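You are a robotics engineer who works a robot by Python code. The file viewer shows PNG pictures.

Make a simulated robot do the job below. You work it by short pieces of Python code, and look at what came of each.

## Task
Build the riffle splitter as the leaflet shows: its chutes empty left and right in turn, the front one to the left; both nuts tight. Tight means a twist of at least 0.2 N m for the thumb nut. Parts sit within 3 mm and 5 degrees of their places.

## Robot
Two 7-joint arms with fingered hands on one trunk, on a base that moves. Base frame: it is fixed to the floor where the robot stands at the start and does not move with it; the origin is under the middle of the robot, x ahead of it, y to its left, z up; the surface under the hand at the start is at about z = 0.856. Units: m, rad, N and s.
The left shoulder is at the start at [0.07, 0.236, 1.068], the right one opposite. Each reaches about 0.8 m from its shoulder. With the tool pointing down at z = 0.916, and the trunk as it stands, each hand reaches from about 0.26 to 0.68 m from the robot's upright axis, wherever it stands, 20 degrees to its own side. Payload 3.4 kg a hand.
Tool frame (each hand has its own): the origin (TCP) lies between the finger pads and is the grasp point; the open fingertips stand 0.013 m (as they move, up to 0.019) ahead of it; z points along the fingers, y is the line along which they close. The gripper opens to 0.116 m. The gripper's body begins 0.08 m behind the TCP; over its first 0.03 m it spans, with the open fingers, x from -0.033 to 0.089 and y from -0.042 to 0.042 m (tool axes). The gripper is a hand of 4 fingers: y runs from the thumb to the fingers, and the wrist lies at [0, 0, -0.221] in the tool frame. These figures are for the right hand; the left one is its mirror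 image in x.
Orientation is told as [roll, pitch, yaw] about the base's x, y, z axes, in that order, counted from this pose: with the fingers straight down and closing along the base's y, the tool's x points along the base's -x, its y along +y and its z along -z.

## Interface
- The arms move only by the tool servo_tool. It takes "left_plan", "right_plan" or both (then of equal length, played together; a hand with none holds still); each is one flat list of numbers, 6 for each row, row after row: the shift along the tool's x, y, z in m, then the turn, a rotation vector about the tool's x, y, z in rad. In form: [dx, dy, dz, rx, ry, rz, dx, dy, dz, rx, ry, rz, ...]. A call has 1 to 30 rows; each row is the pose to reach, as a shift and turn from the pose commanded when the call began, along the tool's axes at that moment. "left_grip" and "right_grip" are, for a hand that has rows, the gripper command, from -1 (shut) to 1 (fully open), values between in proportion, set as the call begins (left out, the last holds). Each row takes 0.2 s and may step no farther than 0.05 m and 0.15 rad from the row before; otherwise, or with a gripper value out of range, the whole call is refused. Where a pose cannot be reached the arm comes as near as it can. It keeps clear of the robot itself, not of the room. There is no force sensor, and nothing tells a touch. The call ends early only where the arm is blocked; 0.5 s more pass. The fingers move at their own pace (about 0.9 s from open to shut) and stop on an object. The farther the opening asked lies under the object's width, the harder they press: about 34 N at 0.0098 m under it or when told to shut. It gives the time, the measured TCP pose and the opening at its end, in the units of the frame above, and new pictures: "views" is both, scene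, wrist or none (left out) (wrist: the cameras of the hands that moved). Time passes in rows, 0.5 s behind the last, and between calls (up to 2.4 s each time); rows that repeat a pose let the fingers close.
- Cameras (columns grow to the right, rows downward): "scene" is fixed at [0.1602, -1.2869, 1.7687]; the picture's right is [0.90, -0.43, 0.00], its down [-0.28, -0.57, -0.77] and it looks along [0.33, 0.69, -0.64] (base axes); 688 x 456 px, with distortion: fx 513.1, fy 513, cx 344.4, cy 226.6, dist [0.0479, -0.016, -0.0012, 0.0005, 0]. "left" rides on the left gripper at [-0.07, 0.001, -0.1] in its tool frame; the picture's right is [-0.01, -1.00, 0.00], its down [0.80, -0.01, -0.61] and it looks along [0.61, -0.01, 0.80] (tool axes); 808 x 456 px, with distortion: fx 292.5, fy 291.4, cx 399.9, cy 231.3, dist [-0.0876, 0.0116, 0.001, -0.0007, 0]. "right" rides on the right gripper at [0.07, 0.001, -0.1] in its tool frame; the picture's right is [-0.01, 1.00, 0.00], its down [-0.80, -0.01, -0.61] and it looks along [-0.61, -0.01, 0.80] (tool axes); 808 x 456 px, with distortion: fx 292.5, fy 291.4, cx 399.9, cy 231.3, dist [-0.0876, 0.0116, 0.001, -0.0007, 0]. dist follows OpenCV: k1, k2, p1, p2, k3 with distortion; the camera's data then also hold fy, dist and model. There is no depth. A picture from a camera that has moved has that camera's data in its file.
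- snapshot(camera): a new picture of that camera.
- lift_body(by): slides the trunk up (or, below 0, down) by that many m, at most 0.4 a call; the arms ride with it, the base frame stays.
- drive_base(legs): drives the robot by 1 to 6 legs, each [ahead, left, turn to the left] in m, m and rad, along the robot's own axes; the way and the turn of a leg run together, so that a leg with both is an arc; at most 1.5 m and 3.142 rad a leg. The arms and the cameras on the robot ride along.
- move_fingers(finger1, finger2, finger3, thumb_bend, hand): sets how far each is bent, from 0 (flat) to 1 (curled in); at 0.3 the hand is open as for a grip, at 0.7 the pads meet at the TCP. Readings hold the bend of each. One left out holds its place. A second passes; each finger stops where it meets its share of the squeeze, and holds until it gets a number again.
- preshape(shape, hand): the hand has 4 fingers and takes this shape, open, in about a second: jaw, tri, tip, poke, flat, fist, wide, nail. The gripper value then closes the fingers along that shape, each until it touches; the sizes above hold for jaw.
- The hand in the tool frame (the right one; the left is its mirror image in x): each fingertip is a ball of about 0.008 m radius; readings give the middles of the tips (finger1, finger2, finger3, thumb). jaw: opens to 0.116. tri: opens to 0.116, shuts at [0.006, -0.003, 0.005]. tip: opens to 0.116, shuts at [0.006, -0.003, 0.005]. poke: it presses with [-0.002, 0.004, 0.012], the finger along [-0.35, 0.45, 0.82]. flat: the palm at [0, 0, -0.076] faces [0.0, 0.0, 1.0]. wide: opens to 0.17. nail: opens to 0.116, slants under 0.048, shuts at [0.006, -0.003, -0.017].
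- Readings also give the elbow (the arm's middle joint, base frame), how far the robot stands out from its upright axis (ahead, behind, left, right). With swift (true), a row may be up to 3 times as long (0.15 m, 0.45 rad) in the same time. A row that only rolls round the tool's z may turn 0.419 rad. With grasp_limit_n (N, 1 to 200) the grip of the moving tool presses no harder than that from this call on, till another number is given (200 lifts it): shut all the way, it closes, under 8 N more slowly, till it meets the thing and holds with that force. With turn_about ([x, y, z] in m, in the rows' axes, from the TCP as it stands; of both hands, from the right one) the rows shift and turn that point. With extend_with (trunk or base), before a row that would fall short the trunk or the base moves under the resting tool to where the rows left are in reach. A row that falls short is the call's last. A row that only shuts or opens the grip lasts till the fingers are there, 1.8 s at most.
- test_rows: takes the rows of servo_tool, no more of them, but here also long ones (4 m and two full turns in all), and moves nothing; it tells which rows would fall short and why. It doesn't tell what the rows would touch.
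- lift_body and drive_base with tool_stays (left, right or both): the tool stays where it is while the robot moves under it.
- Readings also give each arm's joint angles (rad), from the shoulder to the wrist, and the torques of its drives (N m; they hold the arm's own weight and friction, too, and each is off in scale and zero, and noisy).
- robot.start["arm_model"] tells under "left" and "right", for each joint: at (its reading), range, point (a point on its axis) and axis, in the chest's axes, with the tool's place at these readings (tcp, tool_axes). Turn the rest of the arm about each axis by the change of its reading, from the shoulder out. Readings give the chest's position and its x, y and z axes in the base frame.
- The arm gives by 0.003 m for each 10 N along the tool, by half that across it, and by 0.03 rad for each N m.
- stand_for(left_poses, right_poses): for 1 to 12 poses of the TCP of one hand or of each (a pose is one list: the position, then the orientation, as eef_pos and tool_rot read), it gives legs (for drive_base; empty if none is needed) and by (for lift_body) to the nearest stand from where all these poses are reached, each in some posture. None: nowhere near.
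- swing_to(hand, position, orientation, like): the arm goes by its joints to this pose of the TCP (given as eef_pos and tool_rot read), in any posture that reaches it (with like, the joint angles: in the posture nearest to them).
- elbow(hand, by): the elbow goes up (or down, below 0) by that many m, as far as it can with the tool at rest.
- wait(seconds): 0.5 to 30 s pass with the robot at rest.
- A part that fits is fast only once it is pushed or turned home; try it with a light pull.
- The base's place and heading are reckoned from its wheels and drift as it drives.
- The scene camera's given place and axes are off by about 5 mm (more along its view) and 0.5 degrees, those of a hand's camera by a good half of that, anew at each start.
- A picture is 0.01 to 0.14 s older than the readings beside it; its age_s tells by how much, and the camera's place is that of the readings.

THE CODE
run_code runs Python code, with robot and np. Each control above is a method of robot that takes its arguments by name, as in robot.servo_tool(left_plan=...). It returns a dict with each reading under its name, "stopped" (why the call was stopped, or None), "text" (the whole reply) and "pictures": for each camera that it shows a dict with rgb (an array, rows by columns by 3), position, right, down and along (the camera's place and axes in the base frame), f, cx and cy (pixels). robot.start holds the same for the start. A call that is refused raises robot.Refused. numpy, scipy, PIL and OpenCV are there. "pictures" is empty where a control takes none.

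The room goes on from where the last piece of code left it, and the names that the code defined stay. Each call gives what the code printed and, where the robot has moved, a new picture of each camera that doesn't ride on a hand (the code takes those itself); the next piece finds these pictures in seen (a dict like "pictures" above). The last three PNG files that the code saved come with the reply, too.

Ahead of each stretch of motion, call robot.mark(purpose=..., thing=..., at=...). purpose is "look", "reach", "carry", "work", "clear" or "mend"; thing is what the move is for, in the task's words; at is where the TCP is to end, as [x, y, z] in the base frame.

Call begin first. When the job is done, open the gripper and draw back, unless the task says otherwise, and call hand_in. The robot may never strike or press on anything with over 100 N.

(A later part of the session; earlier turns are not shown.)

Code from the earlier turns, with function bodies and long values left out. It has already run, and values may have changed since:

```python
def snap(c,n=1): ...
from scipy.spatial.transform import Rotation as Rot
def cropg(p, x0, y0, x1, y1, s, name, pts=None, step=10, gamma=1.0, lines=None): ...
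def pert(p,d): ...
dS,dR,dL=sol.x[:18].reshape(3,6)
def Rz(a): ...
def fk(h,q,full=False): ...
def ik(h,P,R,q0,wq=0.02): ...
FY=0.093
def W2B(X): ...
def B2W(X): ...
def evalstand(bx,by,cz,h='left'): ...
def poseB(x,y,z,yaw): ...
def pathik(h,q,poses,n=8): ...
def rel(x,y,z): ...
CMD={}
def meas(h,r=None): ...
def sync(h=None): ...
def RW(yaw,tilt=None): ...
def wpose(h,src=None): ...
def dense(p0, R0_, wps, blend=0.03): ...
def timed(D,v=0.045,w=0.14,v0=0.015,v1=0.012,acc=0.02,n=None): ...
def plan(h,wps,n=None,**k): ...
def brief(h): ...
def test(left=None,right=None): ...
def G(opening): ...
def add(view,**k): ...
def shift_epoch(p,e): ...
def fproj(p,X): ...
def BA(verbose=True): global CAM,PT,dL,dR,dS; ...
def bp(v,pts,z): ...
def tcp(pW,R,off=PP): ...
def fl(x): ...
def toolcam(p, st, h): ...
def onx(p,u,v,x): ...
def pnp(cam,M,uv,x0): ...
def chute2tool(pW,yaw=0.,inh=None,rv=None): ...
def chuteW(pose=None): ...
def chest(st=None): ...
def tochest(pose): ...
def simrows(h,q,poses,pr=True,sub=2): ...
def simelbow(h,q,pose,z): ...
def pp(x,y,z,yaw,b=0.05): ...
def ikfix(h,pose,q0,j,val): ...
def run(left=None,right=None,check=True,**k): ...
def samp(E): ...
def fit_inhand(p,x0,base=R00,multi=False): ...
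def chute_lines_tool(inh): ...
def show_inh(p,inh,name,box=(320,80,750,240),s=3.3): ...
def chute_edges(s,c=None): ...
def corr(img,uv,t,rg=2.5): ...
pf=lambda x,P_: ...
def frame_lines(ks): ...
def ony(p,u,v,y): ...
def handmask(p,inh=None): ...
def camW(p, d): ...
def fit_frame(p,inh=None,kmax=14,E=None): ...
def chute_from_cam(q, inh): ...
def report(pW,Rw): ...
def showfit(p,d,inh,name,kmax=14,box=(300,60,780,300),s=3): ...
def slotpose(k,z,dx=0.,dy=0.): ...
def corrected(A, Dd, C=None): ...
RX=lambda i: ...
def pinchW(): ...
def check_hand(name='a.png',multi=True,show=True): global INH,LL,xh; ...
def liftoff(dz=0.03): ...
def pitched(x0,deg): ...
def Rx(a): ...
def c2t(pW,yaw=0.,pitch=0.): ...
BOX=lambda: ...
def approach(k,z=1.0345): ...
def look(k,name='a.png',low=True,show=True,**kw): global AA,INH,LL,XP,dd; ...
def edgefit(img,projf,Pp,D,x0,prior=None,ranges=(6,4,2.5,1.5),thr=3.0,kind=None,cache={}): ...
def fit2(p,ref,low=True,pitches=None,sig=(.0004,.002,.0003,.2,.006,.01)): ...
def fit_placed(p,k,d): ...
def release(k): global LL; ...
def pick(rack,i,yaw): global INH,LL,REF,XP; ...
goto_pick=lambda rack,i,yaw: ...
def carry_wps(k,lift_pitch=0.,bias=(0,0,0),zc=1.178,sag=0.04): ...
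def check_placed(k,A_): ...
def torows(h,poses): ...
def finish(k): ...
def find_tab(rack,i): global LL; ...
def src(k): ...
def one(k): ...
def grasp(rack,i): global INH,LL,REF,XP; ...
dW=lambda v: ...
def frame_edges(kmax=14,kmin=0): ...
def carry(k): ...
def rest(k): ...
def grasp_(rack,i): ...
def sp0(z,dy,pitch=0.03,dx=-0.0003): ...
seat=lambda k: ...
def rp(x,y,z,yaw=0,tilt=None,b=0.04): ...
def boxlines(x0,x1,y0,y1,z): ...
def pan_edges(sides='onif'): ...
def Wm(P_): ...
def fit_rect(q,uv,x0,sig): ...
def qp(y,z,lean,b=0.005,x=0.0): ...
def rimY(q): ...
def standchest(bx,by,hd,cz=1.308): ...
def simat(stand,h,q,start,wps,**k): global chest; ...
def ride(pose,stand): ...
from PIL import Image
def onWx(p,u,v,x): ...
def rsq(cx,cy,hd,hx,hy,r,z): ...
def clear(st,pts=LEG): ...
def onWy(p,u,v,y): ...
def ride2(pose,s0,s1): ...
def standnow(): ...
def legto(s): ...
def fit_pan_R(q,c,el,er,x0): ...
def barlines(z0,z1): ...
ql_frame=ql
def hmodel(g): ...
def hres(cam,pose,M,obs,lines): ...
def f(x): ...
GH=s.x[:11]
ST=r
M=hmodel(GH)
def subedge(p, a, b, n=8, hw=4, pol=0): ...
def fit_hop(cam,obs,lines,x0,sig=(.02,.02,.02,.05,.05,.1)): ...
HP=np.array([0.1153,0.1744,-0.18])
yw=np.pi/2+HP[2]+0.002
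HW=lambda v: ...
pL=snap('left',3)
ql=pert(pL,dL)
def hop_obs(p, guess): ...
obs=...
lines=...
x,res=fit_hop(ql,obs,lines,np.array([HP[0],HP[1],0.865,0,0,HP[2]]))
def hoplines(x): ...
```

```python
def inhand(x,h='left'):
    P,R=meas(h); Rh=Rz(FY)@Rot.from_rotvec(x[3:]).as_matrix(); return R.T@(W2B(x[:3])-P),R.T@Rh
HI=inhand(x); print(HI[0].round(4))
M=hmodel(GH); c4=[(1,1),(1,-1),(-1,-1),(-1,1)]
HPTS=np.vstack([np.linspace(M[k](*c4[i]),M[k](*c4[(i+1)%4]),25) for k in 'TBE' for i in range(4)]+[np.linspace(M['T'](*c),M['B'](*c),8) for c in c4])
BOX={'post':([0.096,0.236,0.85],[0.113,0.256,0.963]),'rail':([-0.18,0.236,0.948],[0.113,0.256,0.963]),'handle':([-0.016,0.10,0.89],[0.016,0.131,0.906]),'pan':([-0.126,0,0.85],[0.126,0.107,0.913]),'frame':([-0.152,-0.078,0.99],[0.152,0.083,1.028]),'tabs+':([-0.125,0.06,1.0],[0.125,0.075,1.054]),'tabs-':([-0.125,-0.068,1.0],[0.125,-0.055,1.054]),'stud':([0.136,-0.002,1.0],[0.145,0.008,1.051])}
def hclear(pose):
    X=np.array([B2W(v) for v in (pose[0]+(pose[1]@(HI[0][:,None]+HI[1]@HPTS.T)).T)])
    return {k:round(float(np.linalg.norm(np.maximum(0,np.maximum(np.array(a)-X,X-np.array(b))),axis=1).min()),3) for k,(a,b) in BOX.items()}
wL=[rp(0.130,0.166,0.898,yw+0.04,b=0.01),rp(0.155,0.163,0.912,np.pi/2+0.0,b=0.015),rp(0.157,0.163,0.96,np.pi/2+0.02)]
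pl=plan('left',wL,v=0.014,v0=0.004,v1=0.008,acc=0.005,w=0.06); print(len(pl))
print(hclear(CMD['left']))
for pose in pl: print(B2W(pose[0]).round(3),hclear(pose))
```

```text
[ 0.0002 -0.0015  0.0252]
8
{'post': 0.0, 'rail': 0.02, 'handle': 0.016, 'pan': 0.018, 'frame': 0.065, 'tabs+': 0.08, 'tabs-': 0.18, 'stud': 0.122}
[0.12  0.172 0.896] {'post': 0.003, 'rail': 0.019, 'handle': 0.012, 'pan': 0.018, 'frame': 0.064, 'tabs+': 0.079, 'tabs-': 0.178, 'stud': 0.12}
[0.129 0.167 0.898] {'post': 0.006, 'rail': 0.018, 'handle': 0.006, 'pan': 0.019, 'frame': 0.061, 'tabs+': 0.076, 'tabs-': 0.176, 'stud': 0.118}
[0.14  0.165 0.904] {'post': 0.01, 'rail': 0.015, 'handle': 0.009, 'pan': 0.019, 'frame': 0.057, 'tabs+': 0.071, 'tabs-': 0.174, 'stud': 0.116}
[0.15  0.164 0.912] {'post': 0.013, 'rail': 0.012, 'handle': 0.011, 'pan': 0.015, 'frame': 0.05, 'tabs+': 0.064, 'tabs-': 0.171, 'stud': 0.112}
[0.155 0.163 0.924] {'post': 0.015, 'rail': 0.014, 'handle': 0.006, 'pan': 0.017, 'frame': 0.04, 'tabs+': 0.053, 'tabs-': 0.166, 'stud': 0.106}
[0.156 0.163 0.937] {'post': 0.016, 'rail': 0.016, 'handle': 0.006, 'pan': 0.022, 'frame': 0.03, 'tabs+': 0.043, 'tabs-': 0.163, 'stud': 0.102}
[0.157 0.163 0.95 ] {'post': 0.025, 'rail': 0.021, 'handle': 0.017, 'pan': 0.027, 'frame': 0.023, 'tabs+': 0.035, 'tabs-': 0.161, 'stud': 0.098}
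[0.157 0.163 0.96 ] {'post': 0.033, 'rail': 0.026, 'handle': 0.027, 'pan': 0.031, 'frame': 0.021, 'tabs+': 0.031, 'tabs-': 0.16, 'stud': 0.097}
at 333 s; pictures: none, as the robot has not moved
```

```python
wL=[rp(0.135,0.168,0.898,yw+0.03,b=0.01),rp(0.170,0.167,0.910,np.pi/2-0.02,b=0.015),rp(0.175,0.168,1.00,np.pi/2+0.02)]
pl=plan('left',wL,v=0.016,v0=0.004,v1=0.006,acc=0.005,w=0.06); print(len(pl))
print({k:min(hclear(p_)[k] for p_ in pl[1:]) for k in BOX})
robot.mark(purpose='carry',thing='hopper',at=list(map(float,W2B([0,0.003,1.053]))))
r=run(left=pl)
print(ST['left_fingertips'])
pL=snap('left',3); ql=pert(pL,dL)
def hop_pred(HI,h='left'):
    P,R=meas(h); return np.r_[B2W(P+R@HI[0]),Rot.from_matrix(Rz(-FY)@R@HI[1]).as_rotvec()]
cropg(ql,0,0,808,456,2,'l.png',step=50,gamma=0.8,lines=hoplines(hop_pred(HI)))
```

```text
11
{'post': 0.003, 'rail': 0.008, 'handle': 0.009, 'pan': 0.019, 'frame': 0.026, 'tabs+': 0.034, 'tabs-': 0.164, 'stud': 0.102}
t=336.4 left W [0.1765 0.1672 0.9996] [-0.005 -0.002  1.592] err [ 1.5 -0.8 -0.4] open 0.0049 q [1.695, 0.812, -1.995, 1.62, -1.504, 1.232, 0.906] stopped None
[[-0.0195, 0.0033, 0.0022], [0.0188, 0.0053, 0.0024], [0.0195, -0.0042, 0.0021], [-0.0192, -0.0052, 0.0021]]
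at 336 s; pictures: scene, l.png
```

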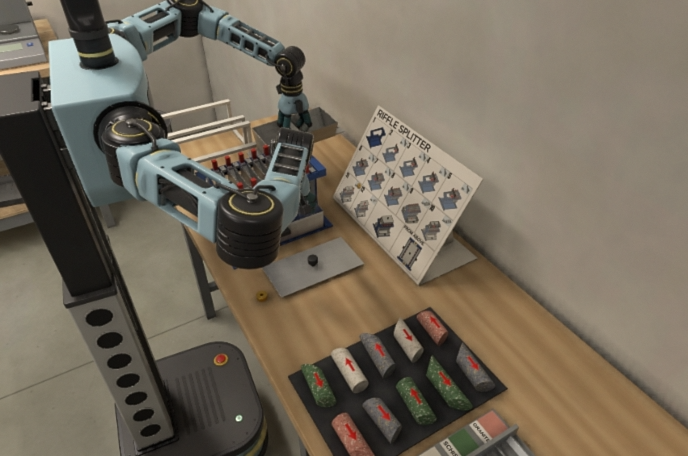

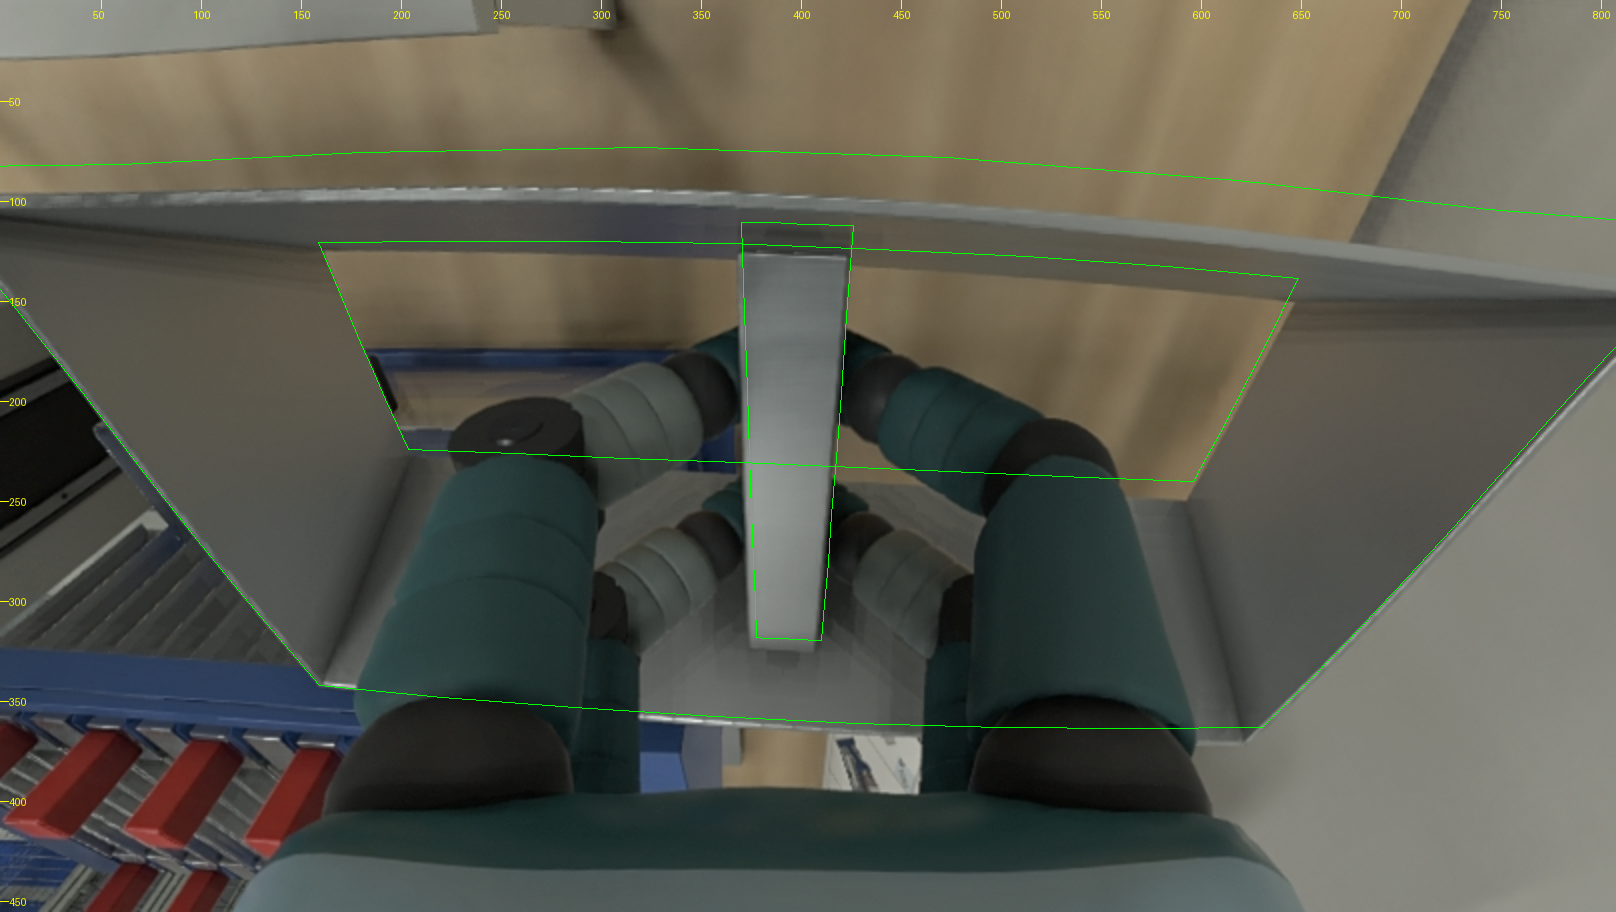

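```python
wL=[rp(0.172,0.165,1.105,np.pi/2+0.025,b=0.035),rp(0.0,0.005,1.105,np.pi/2+0.03,b=0.012),rp(0.0,0.005,1.090,np.pi/2+0.03)]
pl=plan('left',wL,v=0.025,v0=0.005,v1=0.004,acc=0.005,w=0.06); print(len(pl))
cl={k:min(hclear(p_)[k] for p_ in pl) for k in BOX}; print(cl)
assert min(cl.values())>0.008
r=run(left=pl)
print(ST['left_fingertips'])
pL=snap('left',6); ql=pert(pL,dL)
cropg(ql,0,0,808,456,2,'l.png',step=50,gamma=0.8,lines=hoplines(hop_pred(HI)))
pR=snap('right',4); q=pert(pR,dR)
cropg(q,200,230,608,400,4,'r.png',step=50,gamma=0.8)
p=snap('scene',6); ps=pert(p,dS)
cropg(ps,180,90,360,240,8,'c.png',step=10,gamma=0.8)
```

```text
17
{'post': 0.042, 'rail': 0.042, 'handle': 0.075, 'pan': 0.072, 'frame': 0.028, 'tabs+': 0.022, 'tabs-': 0.029, 'stud': 0.023}
t=340.9 left W [0.0007 0.0047 1.089 ] [0.003 0.002 1.6  ] err [ 0.7 -0.3 -1. ] open 0.0049 q [1.888, 0.538, -1.848, 2.138, -1.396, 1.333, 1.677] stopped None
[[-0.0195, 0.0033, 0.0022], [0.0188, 0.0053, 0.0024], [0.0195, -0.0042, 0.0021], [-0.0192, -0.0052, 0.0021]]
at 341 s; pictures: scene, l.png, r.png, c.png
```

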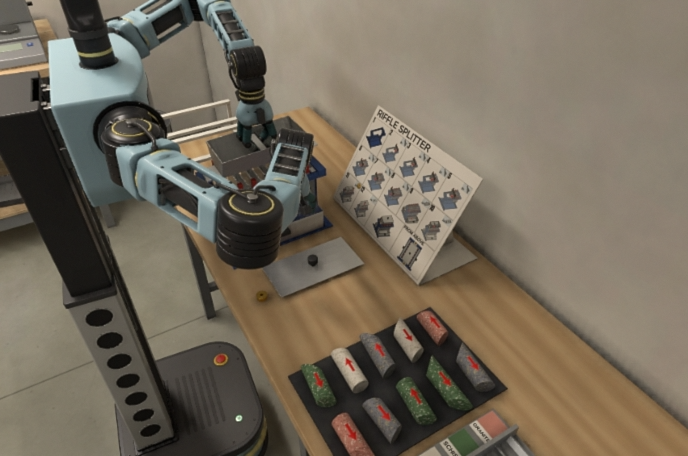

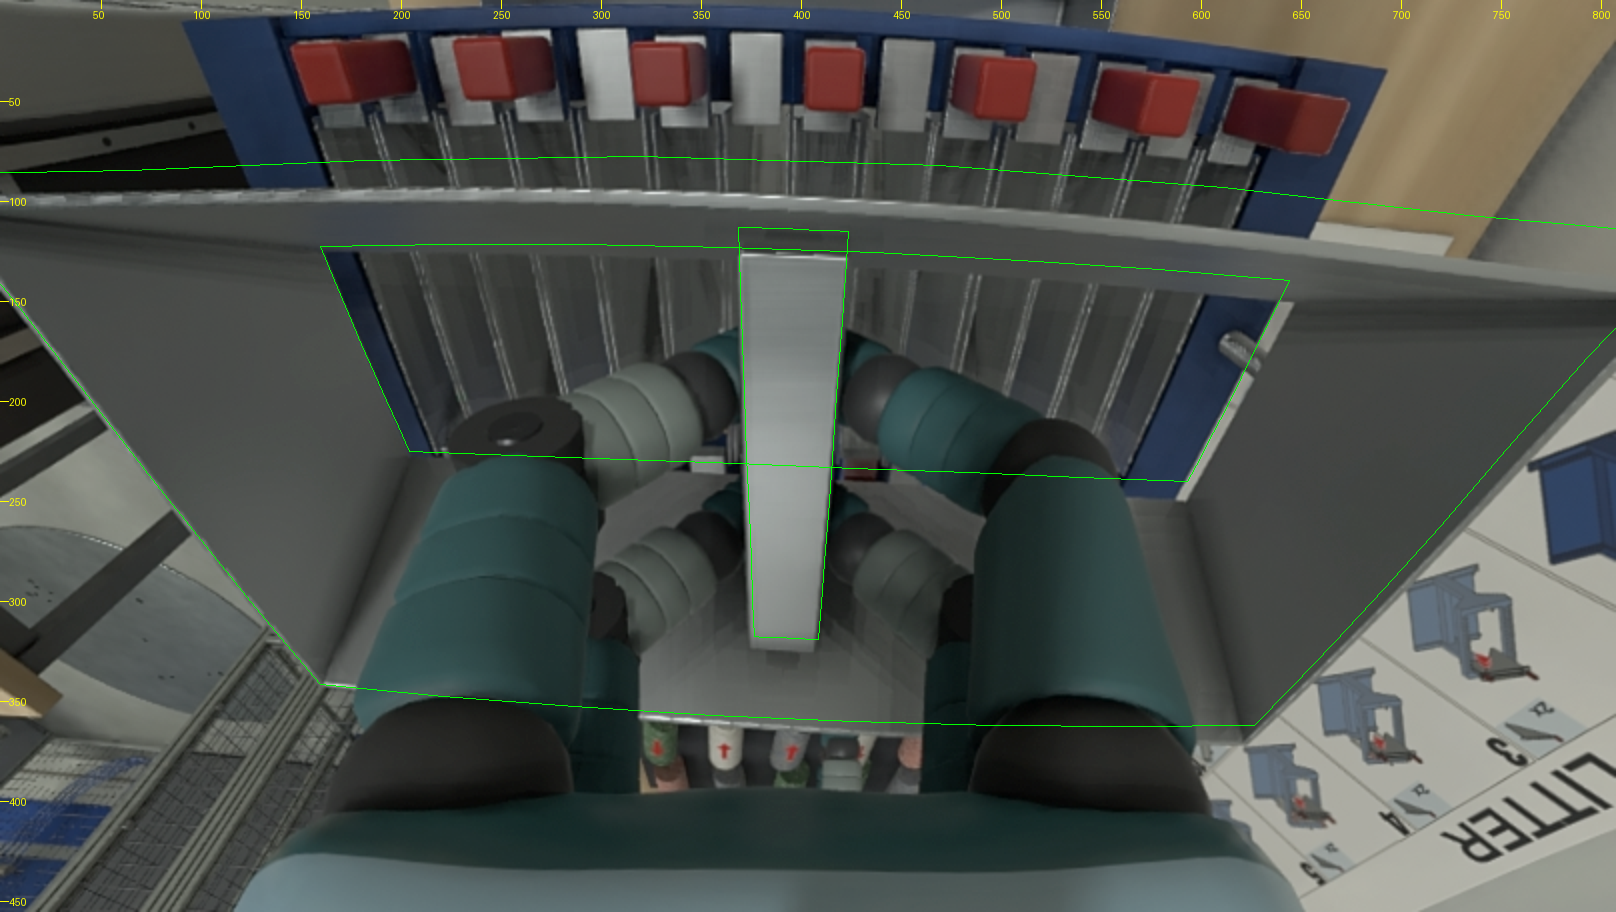

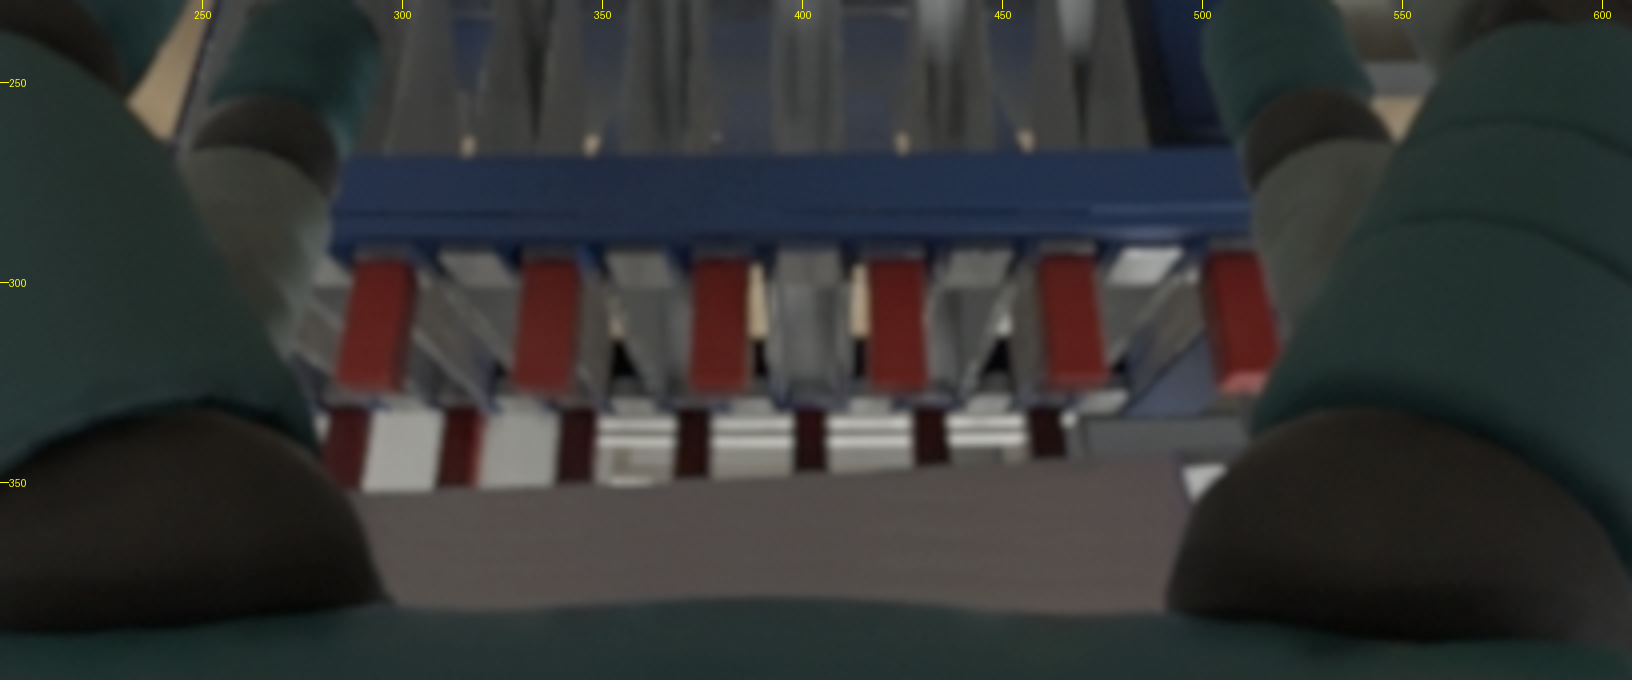

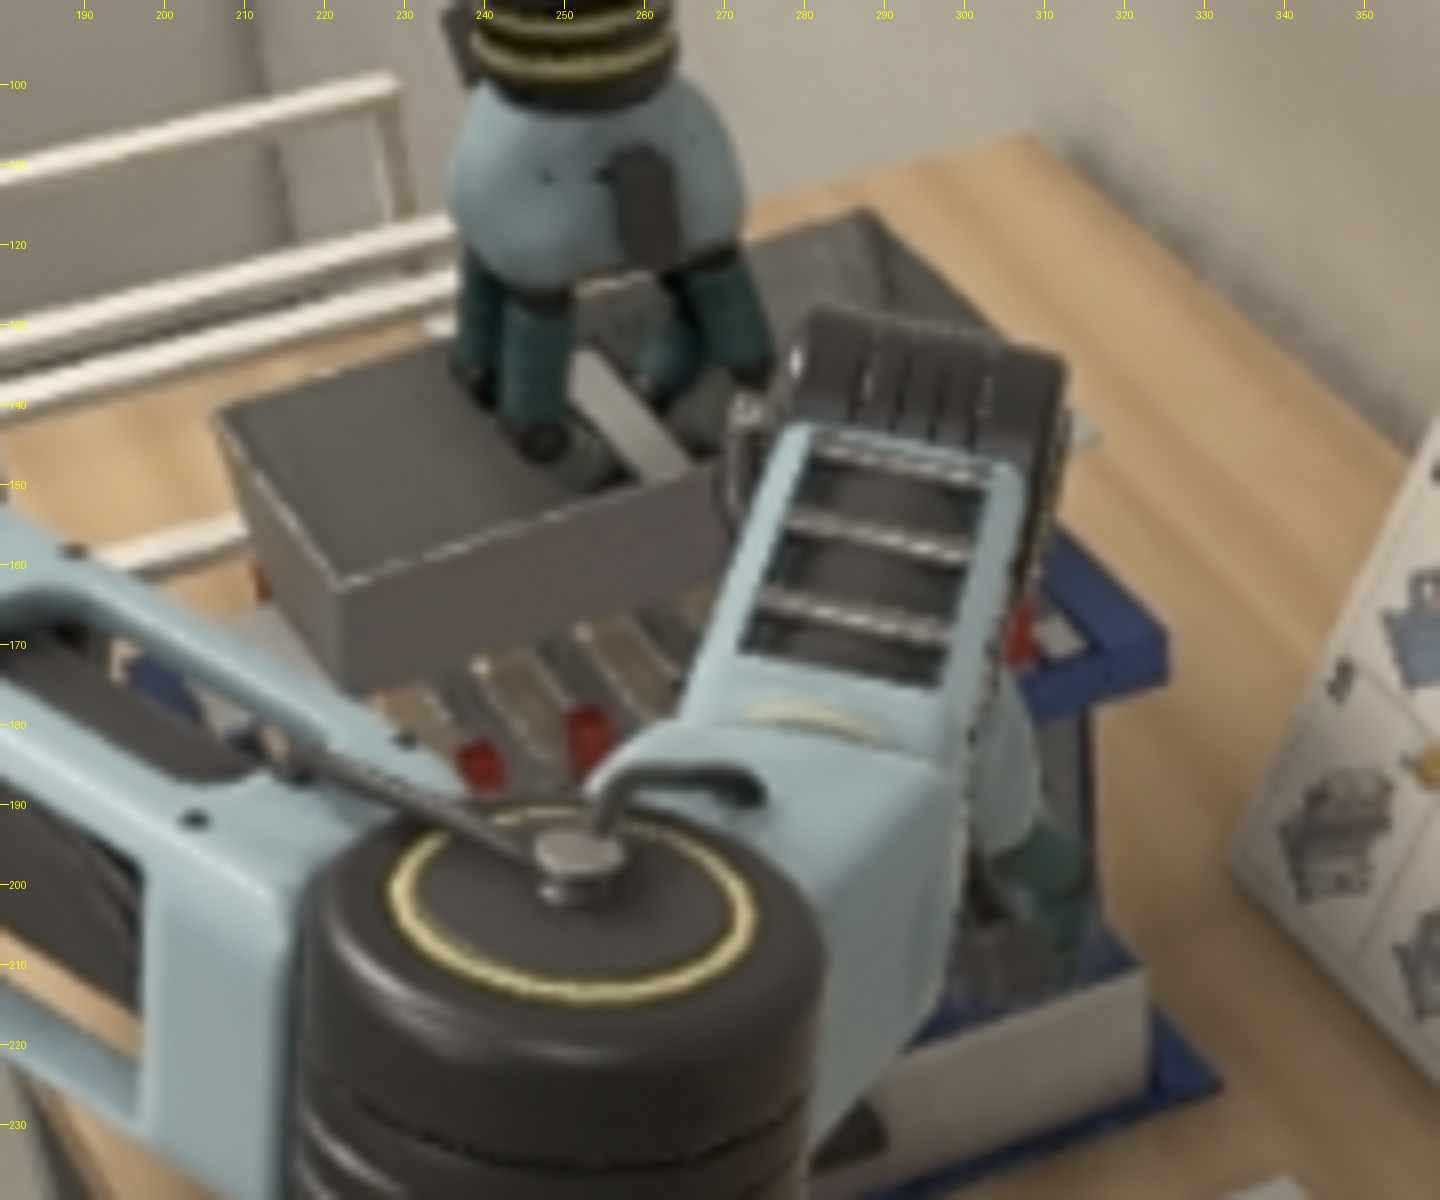

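```python
im=Image.new('RGB',(1500,1000))
for (p_,x0,y0,X,Y) in [(ql_frame,155,125,0,0),(ql_frame,585,125,500,0),(ql,595,145,1000,0),(ql_frame,115,0,0,500),(ql_frame,625,0,500,500),(ql,655,15,1000,500)]:
    cropg(p_,x0,y0,x0+50,y0+50,10,'/tmp/t1.png',gamma=0.8); im.paste(Image.open('/tmp/t1.png'),(X,Y))
im.save('l3.png')
```

```text
at 341 s; pictures: t1.png, l3.png
```

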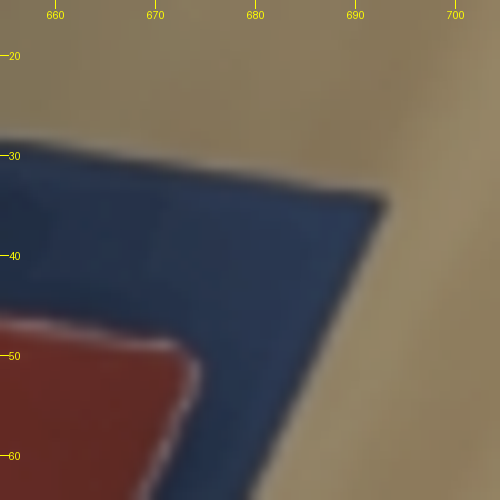

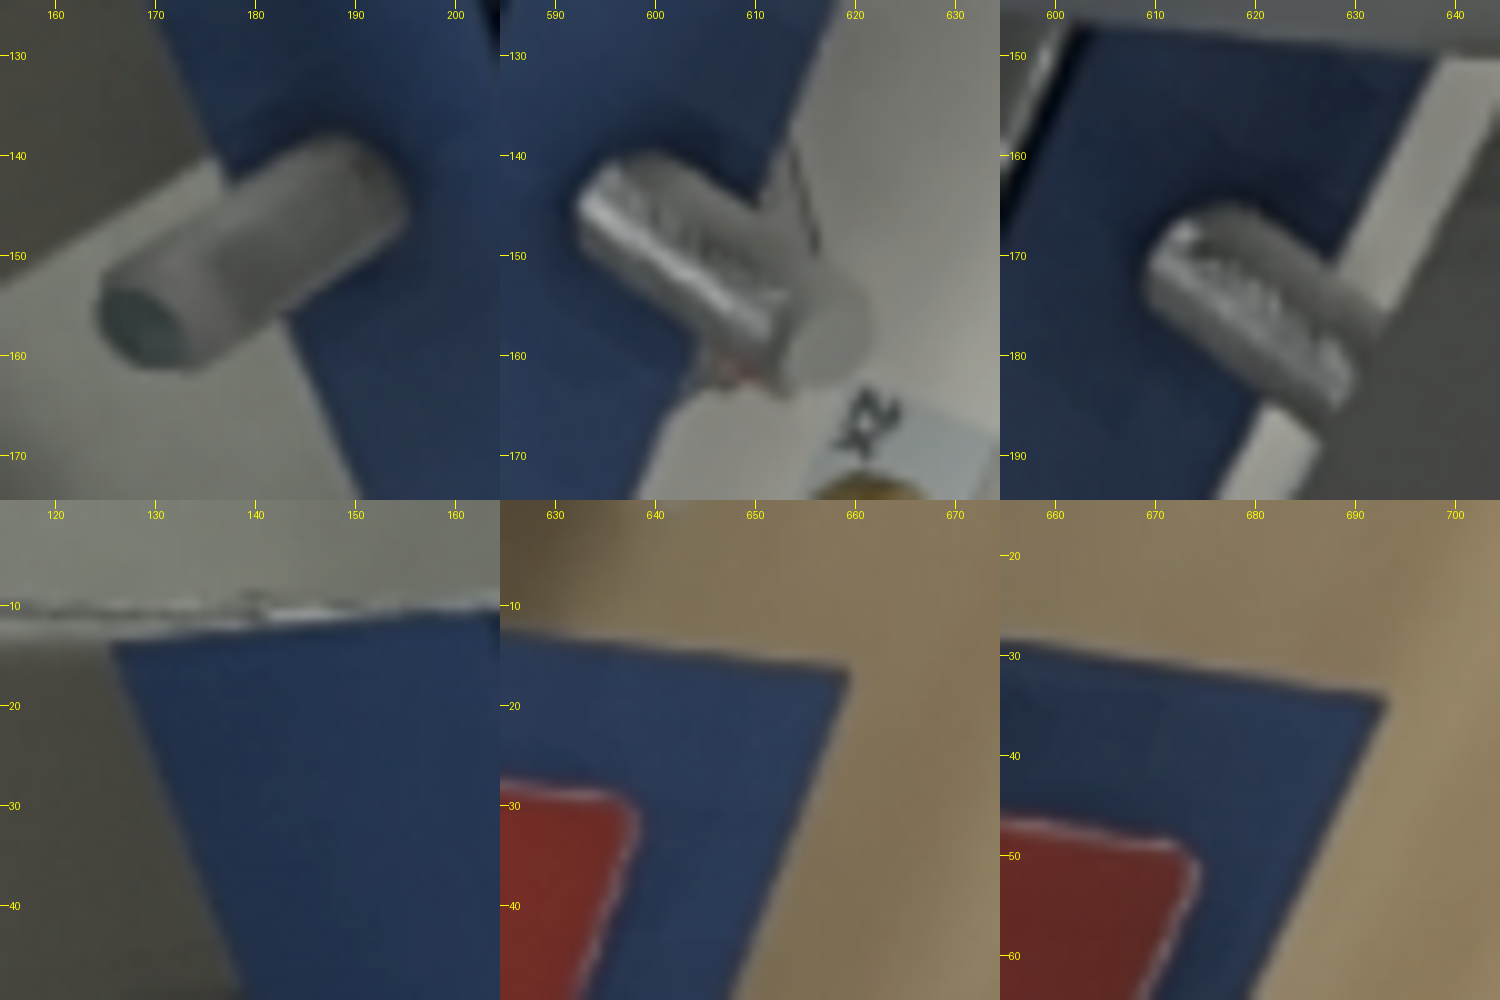

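```python
def fit_edges(cam,E,x0,sig,vis=None,ranges=(6,4,2.5,1.5),thr=2.0):
    Pp,D=samp(E)
    pf=lambda x,P_:fproj(cam,Wm(Rot.from_rotvec(x[3:]).apply(P_)+x[:3]))
    uv=pf(x0,Pp); ok=(uv[:,0]>5)&(uv[:,0]<802)&(uv[:,1]>4)&(uv[:,1]<450)
    if vis is not None: ok&=np.array([vis(u,v) for u,v in uv])
    x,sc,e,o=edgefit(cam['avg'],pf,Pp[ok],D[ok],x0,prior=lambda x:(x-x0)/np.array(sig),ranges=ranges,thr=thr)
    return x,sc,e,Wm(Rot.from_rotvec(x[3:]).apply(Pp[ok])+x[:3])
FE=[([s*0.1505,-0.078,0],[s*0.1505,0.078,0],30) for s in(1,-1)]+[([-0.1505,0.078,0],[-0.128,0.078,0],8),([0.128,0.078,0],[0.1505,0.078,0],8)]+[([-0.1505,-0.078,0],[-0.128,-0.078,0],5),([0.128,-0.078,0],[0.1505,-0.078,0],5)]
xf0,sc,e,pts=fit_edges(ql_frame,FE,np.array([0,0.003,1.027,0,0,0.]),(.01,.01,.005,.004,.004,.02)); print(xf0.round(4),sc,e.round(1))
Rf=Rot.from_rotvec(xf0[3:])
for uv in[(189.3,143.3),(598.5,145.3)]:
    X=bp(ql_frame,[uv],xf0[2])[0]; print('stud base in frame',Rf.inv().apply(X-xf0[:3]).round(4))
for uv,sx in[((168.8,157),-1),((617.3,158.7),1)]:
    X=onWx(ql_frame,*uv,xf0[0]+sx*0.1405); print('stud top',(X-xf0[:3]).round(4))
cropg(ql_frame,100,0,700,260,2.6,'l.png',step=50,gamma=0.8,pts=pts)
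```

```text
[-0.0006  0.0021  1.0273  0.001   0.0065  0.0052] 0.9124467964566196 [-0.3 -0.  -0.  -0.  -0.3 -0.  -0.3 -0.  -0.  -0.  -0.  -0.  -0.3  0.5 -1.5 -0.  -0.   0.2 -0.  -0.  -0.  -0.  -0.  -0.  -0.  -0.  -0.   0.   0.   0.   0.3
  0.   0.   0.3  0.   0.  -0.  -0.  -0.  -0.  -0.  -0.3 -0.  -0.  -0.5 -0.3 -0.  -0.  -0.3  0.5  0.5  0.2  0.2  0.2  0.2  0.7 -0.  -0.3 -0.3 -0.5 -0.  -0.3
  0.2 -0.3  0.2 -0.   0.2 -0.   0.2 -0.3  0.2 -0.3 -0.  -0.3 -0.  -0.3  1.5  1.5 -0.5  0.3  0.5  0.4  0.4  0.4  0.4  0.2]
stud base in frame [-0.1422  0.0002 -0.0009]
stud base in frame [ 0.1412 -0.0001  0.0009]
stud top [-0.1405  0.0002  0.025 ]
stud top [0.1405 0.001  0.0233]
at 341 s; pictures: l.png
```

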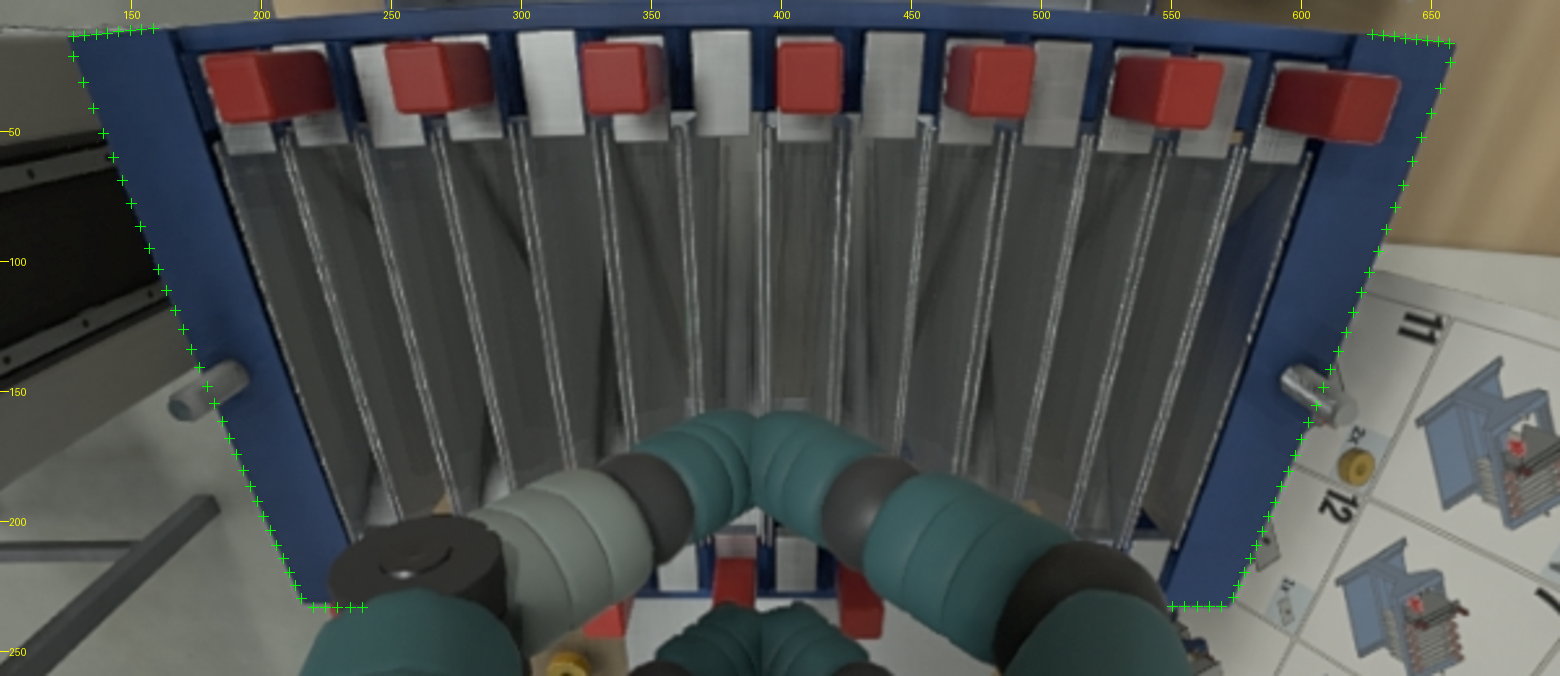

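```python
def visF(u,v):
    if u<400: return v<88
    return v<108 or 154<v<168 or 190<v<245
def hop_edges():
    Lo,Wt,H,Li,Wb,bl,bw,bz,eL,eW,hx=GH
    return [([-Lo,Wt,H],[Lo,Wt,H],50),([-Lo,-Wt,H],[Lo,-Wt,H],50),([-Lo,-Wt,H],[-Lo,Wt,H],25),([Lo,-Wt,H],[Lo,Wt,H],25),
            ([-Li,Wb,0],[Li,Wb,0],30),([-Li,-Wb,0],[Li,-Wb,0],40),([-Li,-Wb,0],[-Li,Wb,0],12),([Li,-Wb,0],[Li,Wb,0],12),([-bw,-bl,bz],[-bw,bl,bz],10),([bw,-bl,bz],[bw,bl,bz],10)]
def visH(u,v):
    if v<160: return not(abs(u-395)<32 and 120<v<140 and False)
    if 215<u<320 and v>195: return False
    if 468<u<562 and v>205: return False
    if 170<u<320 and v>300: return False
    if 458<u<602 and v>290: return False
    if 300<u<365 and v<300 or 422<u<490 and v<300: return False
    return True
xF,sc,e,ptsF=fit_edges(ql,FE[:4],xf0,(.002,.002,.002,.003,.003,.003),visF); print('frame',xF.round(4),sc,e.round(1))
obs=[('T',-1,-1,160,341.5),('T',1,-1,622.5,372),('R',-1,1,369,126),('R',1,1,423.5,128.5),('R',-1,-1,375,324),('R',1,-1,407.5,326),('B',1,-1,593,250),('B',1,1,647,151.5)]
xH0,res=fit_hop(ql,obs,[(('T',1,1),('T',-1,1),[(400,96.5),(700,127)])],hop_pred(HI)); print(xH0.round(4),res)
xH,sc,e,ptsH=fit_edges(ql,hop_edges(),xH0,(.003,.003,.003,.03,.03,.03),visH,ranges=(2.5,1.5,1.5)); print('hopper',xH.round(4),sc,e.round(1))
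cropg(ql,0,0,808,456,2,'l.png',step=50,gamma=0.8,pts=np.vstack([ptsF,ptsH]))
def holes(xH,xF):
    RF=Rot.from_rotvec(xF[3:]); RH=Rot.from_rotvec(xH[3:])
    return [(RF.inv().apply(RH.apply([s*0.1405,0,0])+xH[:3]-xF[:3])-[s*0.1405,0,0]).round(4) for s in(-1,1)],(RF.inv()*RH).as_rotvec().round(4)
print(holes(xH,xF),holes(xH0,xF))
```

```text
frame [-0.0003  0.0019  1.0276  0.0002  0.0064  0.0044] 0.9647977565830824 [-0.  -0.  -0.  -0.  -0.  -0.  -0.  -0.  -0.  -0.  -0.   0.   0.   0.   0.   0.   0.   0.   0.2  0.2  0.7  0.4 -0.6 -0.3 -0.6  0.2 -0.1 -0.3 -0.6  0.2 -0.1
  0.4  0.2  0.2 -0.  -0.3 -0.3  0.2 -0.  -0.3  0.2]
[ 0.0026  0.002   1.0656  0.0137 -0.0475  0.0004] [ 0.1  0.3 -0.3  0.9  0.3  0.1  0.7  0.6 -0.5 -0.6 -1.  -0.5 -0.  -0.5  0.1  0.2  0.7 -1.4]
hopper [ 0.0024  0.0019  1.0657  0.0127 -0.0457  0.003 ] 0.7798326858792067 [ 0.2 -0.   1.   0.5  0.2 -0.   0.5 -0.  -0.3  0.2 -1.  -0.3 -1.3 -1.3 -0.3 -0.3 -0.  -0.5 -1.  -0.5 -0.8 -0.8 -0.  -0.8  0.2 -0.   0.2  0.7 -0.3  0.2  0.2
 -0.   0.2  0.2  0.2 -0.3 -0.3 -0.3 -0.  -0.  -0.  -0.  -0.2 -0.2  0.8  0.5  0.3  0.   0.8  1.3  0.  -0.2  1.3  0.  -0.2 -0.7 -0.2  0.   0.5  0.   0.   0.8
  0.   1.5  1.5  0.  -1.2  0.5 -1.2  0.5 -0.2  0.3  0.3  0.3 -1.2 -1.5 -1.5 -1.5  0.   0.1  0.1 -0.2  0.1  0.  -0.2  0.  -0.2 -0.2 -0.2 -1.2 -0.2  0.   0.
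  0.   0.   0.3  0.   0.   0.   0.   0.3  0.3  0.3  0.2  0.2  0.3  0.3  0.3 -0.5 -0.2 -0.2  0.3  0.5  0.   0.5  0.   0.5  0.3  1.5  1.5  1.5 -0.2  0.8  0.8
  0.   0.3  0.3  0.5  0.   0.3 -1.5  0.  -0.2  0.   0.5 -0.5 -1.   0.3 -1.   1.5  1.  -0.7 -0.2  1.3  0.3  0.   0.3  0.3  0.   0.   0.   0.  -0.2  0.  -0.2
 -0.2  0.  -0.2  0.   0.  -0.2 -0.2  0.   0.  -0.2 -0.2  0.   0.  -0.2  0.3  0.8  0.3  0.8  0.5 -0.2  0.   0.3 -0.2 -0.2 -1.  -0.7  0.3 -1.2 -1.   0.  -0.2
 -1.   0.3]
([array([0.0027, 0.0003, 0.0308]), array([ 0.0023, -0.0002,  0.0454])], array([ 0.0124, -0.0521, -0.0014])) ([array([0.0029, 0.0007, 0.0305]), array([ 0.0025, -0.0005,  0.0456])], array([ 0.0133, -0.0539, -0.0039]))
at 341 s; pictures: l.png
```

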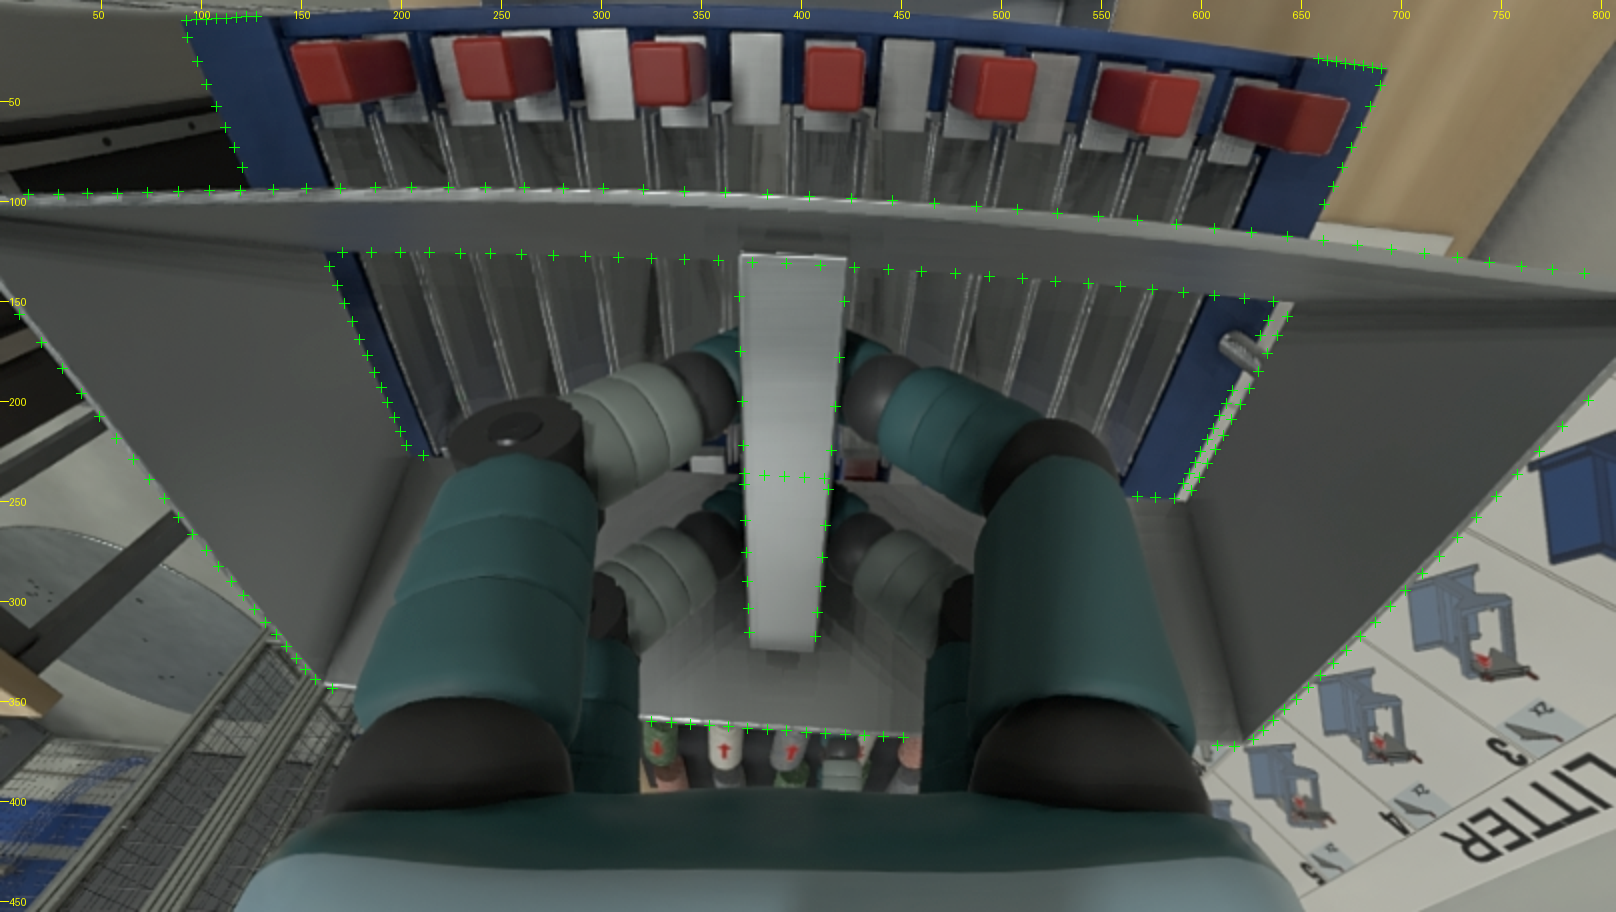

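```python
def hop_move(xH,xF,hz,dxy=(0,0)):
    RF=Rot.from_rotvec(xF[3:]); A_=(xH[:3],Rot.from_rotvec(xH[3:]).as_matrix()); D_=(xF[:3]+RF.apply([dxy[0],dxy[1],hz]),RF.as_matrix())
    return corrected(A_,D_,CMD['left'])
C=hop_move(xH,xF,0.029); print(B2W(C[0]))
HI=inhand(xH)
r=run(left=plan('left',[(C[0],C[1],0.01)],n=4))
def hop_meas(HI,xF):
    global pL,ql
    pL=snap('left',6); ql=pert(pL,dL)
    xH,sc,e,ptsH=fit_edges(ql,hop_edges(),hop_pred(HI),(.005,.005,.005,.05,.05,.05),visH,ranges=(8,5,2.5,1.5,1.5))
    from matplotlib.path import Path
    return xH,sc,ptsH
pL=snap('left',6); ql=pert(pL,dL)
cropg(ql,0,0,808,456,2,'l.png',step=50,gamma=0.8,lines=hoplines(hop_pred(HI))+boxlines(-0.1508,0.1502,-0.076,0.080,1.0276))
```

```text
[-0.0013  0.0053  1.081 ]
t=342.0 left W [0.0013 0.0045 1.0801] [0.053 0.009 1.6  ] err [ 2.6 -0.7 -0.9] open 0.0049 q [1.854, 0.545, -1.854, 2.11, -1.375, 1.321, 1.635] stopped None
at 342 s; pictures: scene, l.png
```

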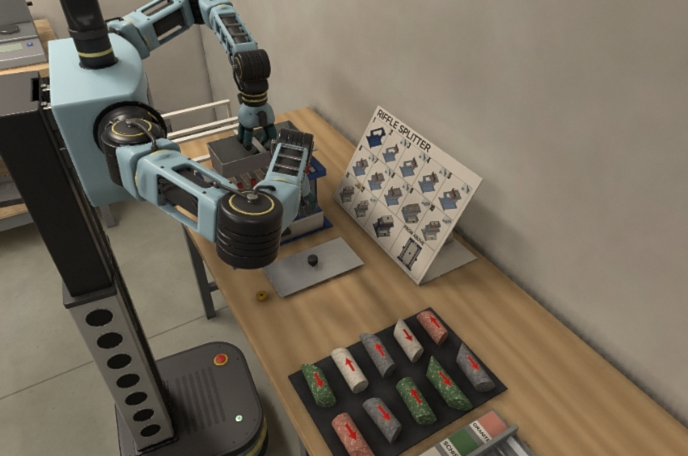

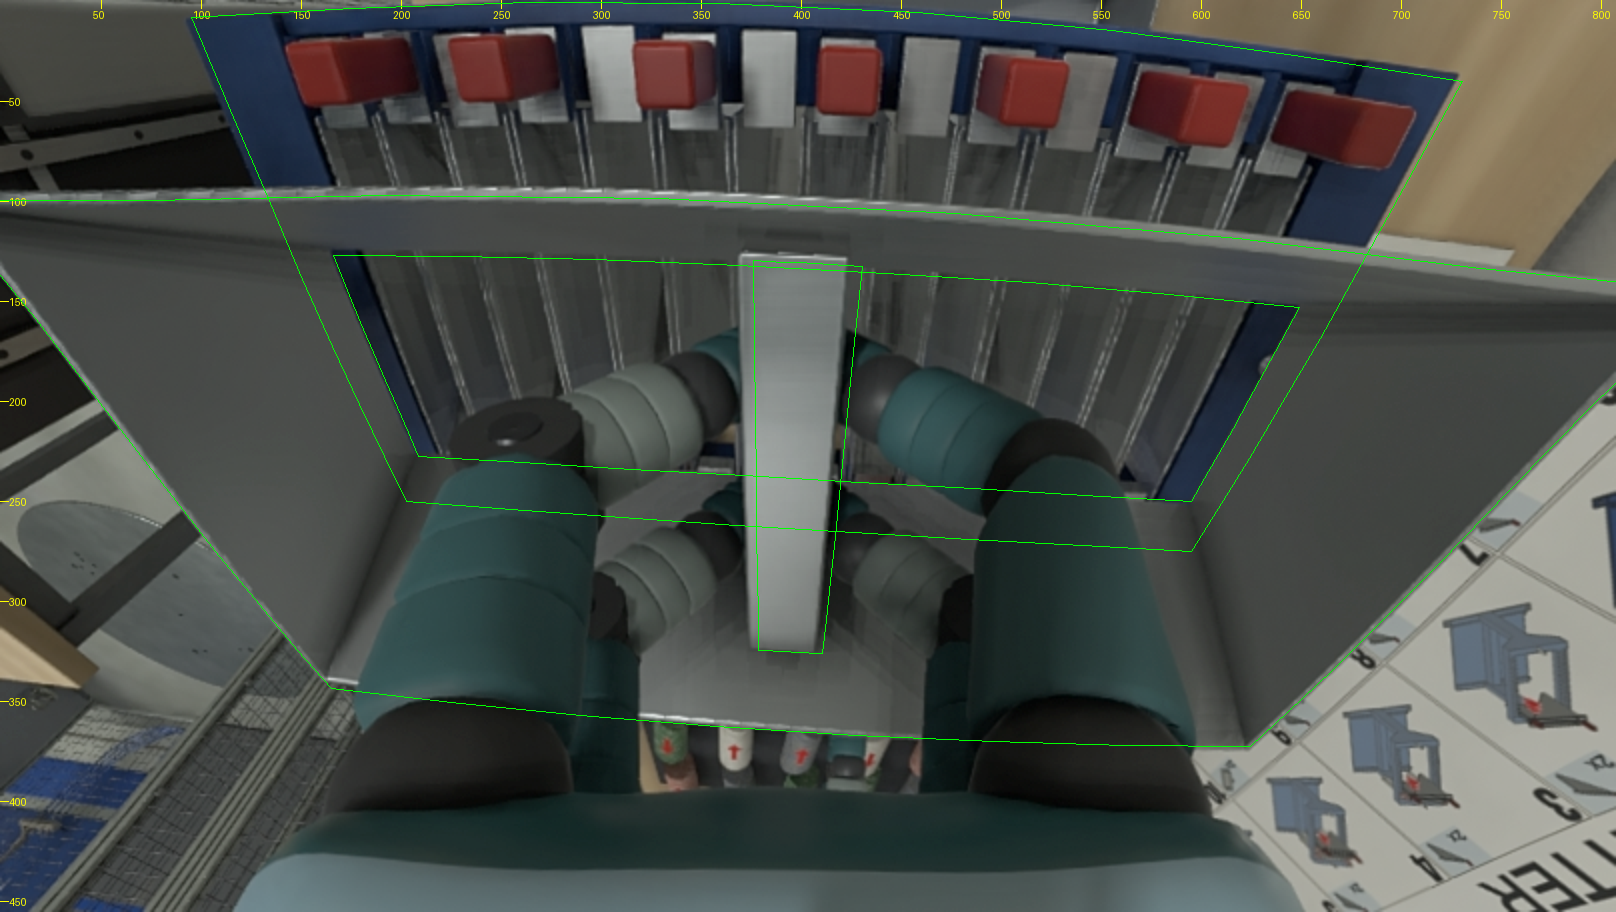

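```python
def incam(cam,x):
    Rc=np.array([cam['right'],cam['down'],cam['along']]); return Rc@(W2B(x[:3])-cam['position']),Rc@Rz(FY)@Rot.from_rotvec(x[3:]).as_matrix()
def fromcam(cam,IC):
    Rc=np.array([cam['right'],cam['down'],cam['along']]); return np.r_[B2W(cam['position']+Rc.T@IC[0]),Rot.from_matrix(Rz(-FY)@Rc.T@IC[1]).as_rotvec()]
def visF(u,v): return v<88 if u<400 else v<116
xg,res=fit_hop(ql,[('T',-1,-1,162.5,339),('T',1,-1,625,373),('R',-1,1,369,126),('R',1,1,423.5,128.5),('R',-1,-1,375,324),('R',1,-1,407.5,326),('B',1,-1,595,250),('B',1,1,649,153)],[(('T',1,1),('T',-1,1),[(400,96.5),(700,127)])],hop_pred(HI))
def measure_hop(xg,rg=(2.5,1.5,1.5)):
    xH,sc,e,ptsH=fit_edges(ql,hop_edges(),xg,(.003,.003,.003,.03,.03,.03),visH,ranges=rg)
    xF_,scF,e,ptsF=fit_edges(ql,FE[:4],xF,(.002,.002,.002,.003,.003,.003),visF)
    print('hopper',xH.round(4),round(sc,2),'frame',xF_.round(4),round(scF,2)); print(holes(xH,xF_),'vs old frame',holes(xH,xF)[0])
    cropg(ql,0,0,808,456,2,'l.png',step=50,gamma=0.8,pts=np.vstack([ptsF,ptsH]))
    return xH,xF_
xH,xF2=measure_hop(xg); IC=incam(ql,xH)
```

```text
hopper [ 0.0003  0.0025  1.057   0.0037 -0.0082  0.0016] 0.8 frame [-0.0009  0.0026  1.0279 -0.0005  0.0065  0.0051] 0.97
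([array([0.0011, 0.0004, 0.027 ]), array([ 0.001 , -0.0006,  0.0312])], array([ 0.0041, -0.0147, -0.0035])) vs old frame [array([0.0005, 0.001 , 0.0274]), array([0.0005, 0.0002, 0.0315])]
at 342 s; pictures: l.png
```

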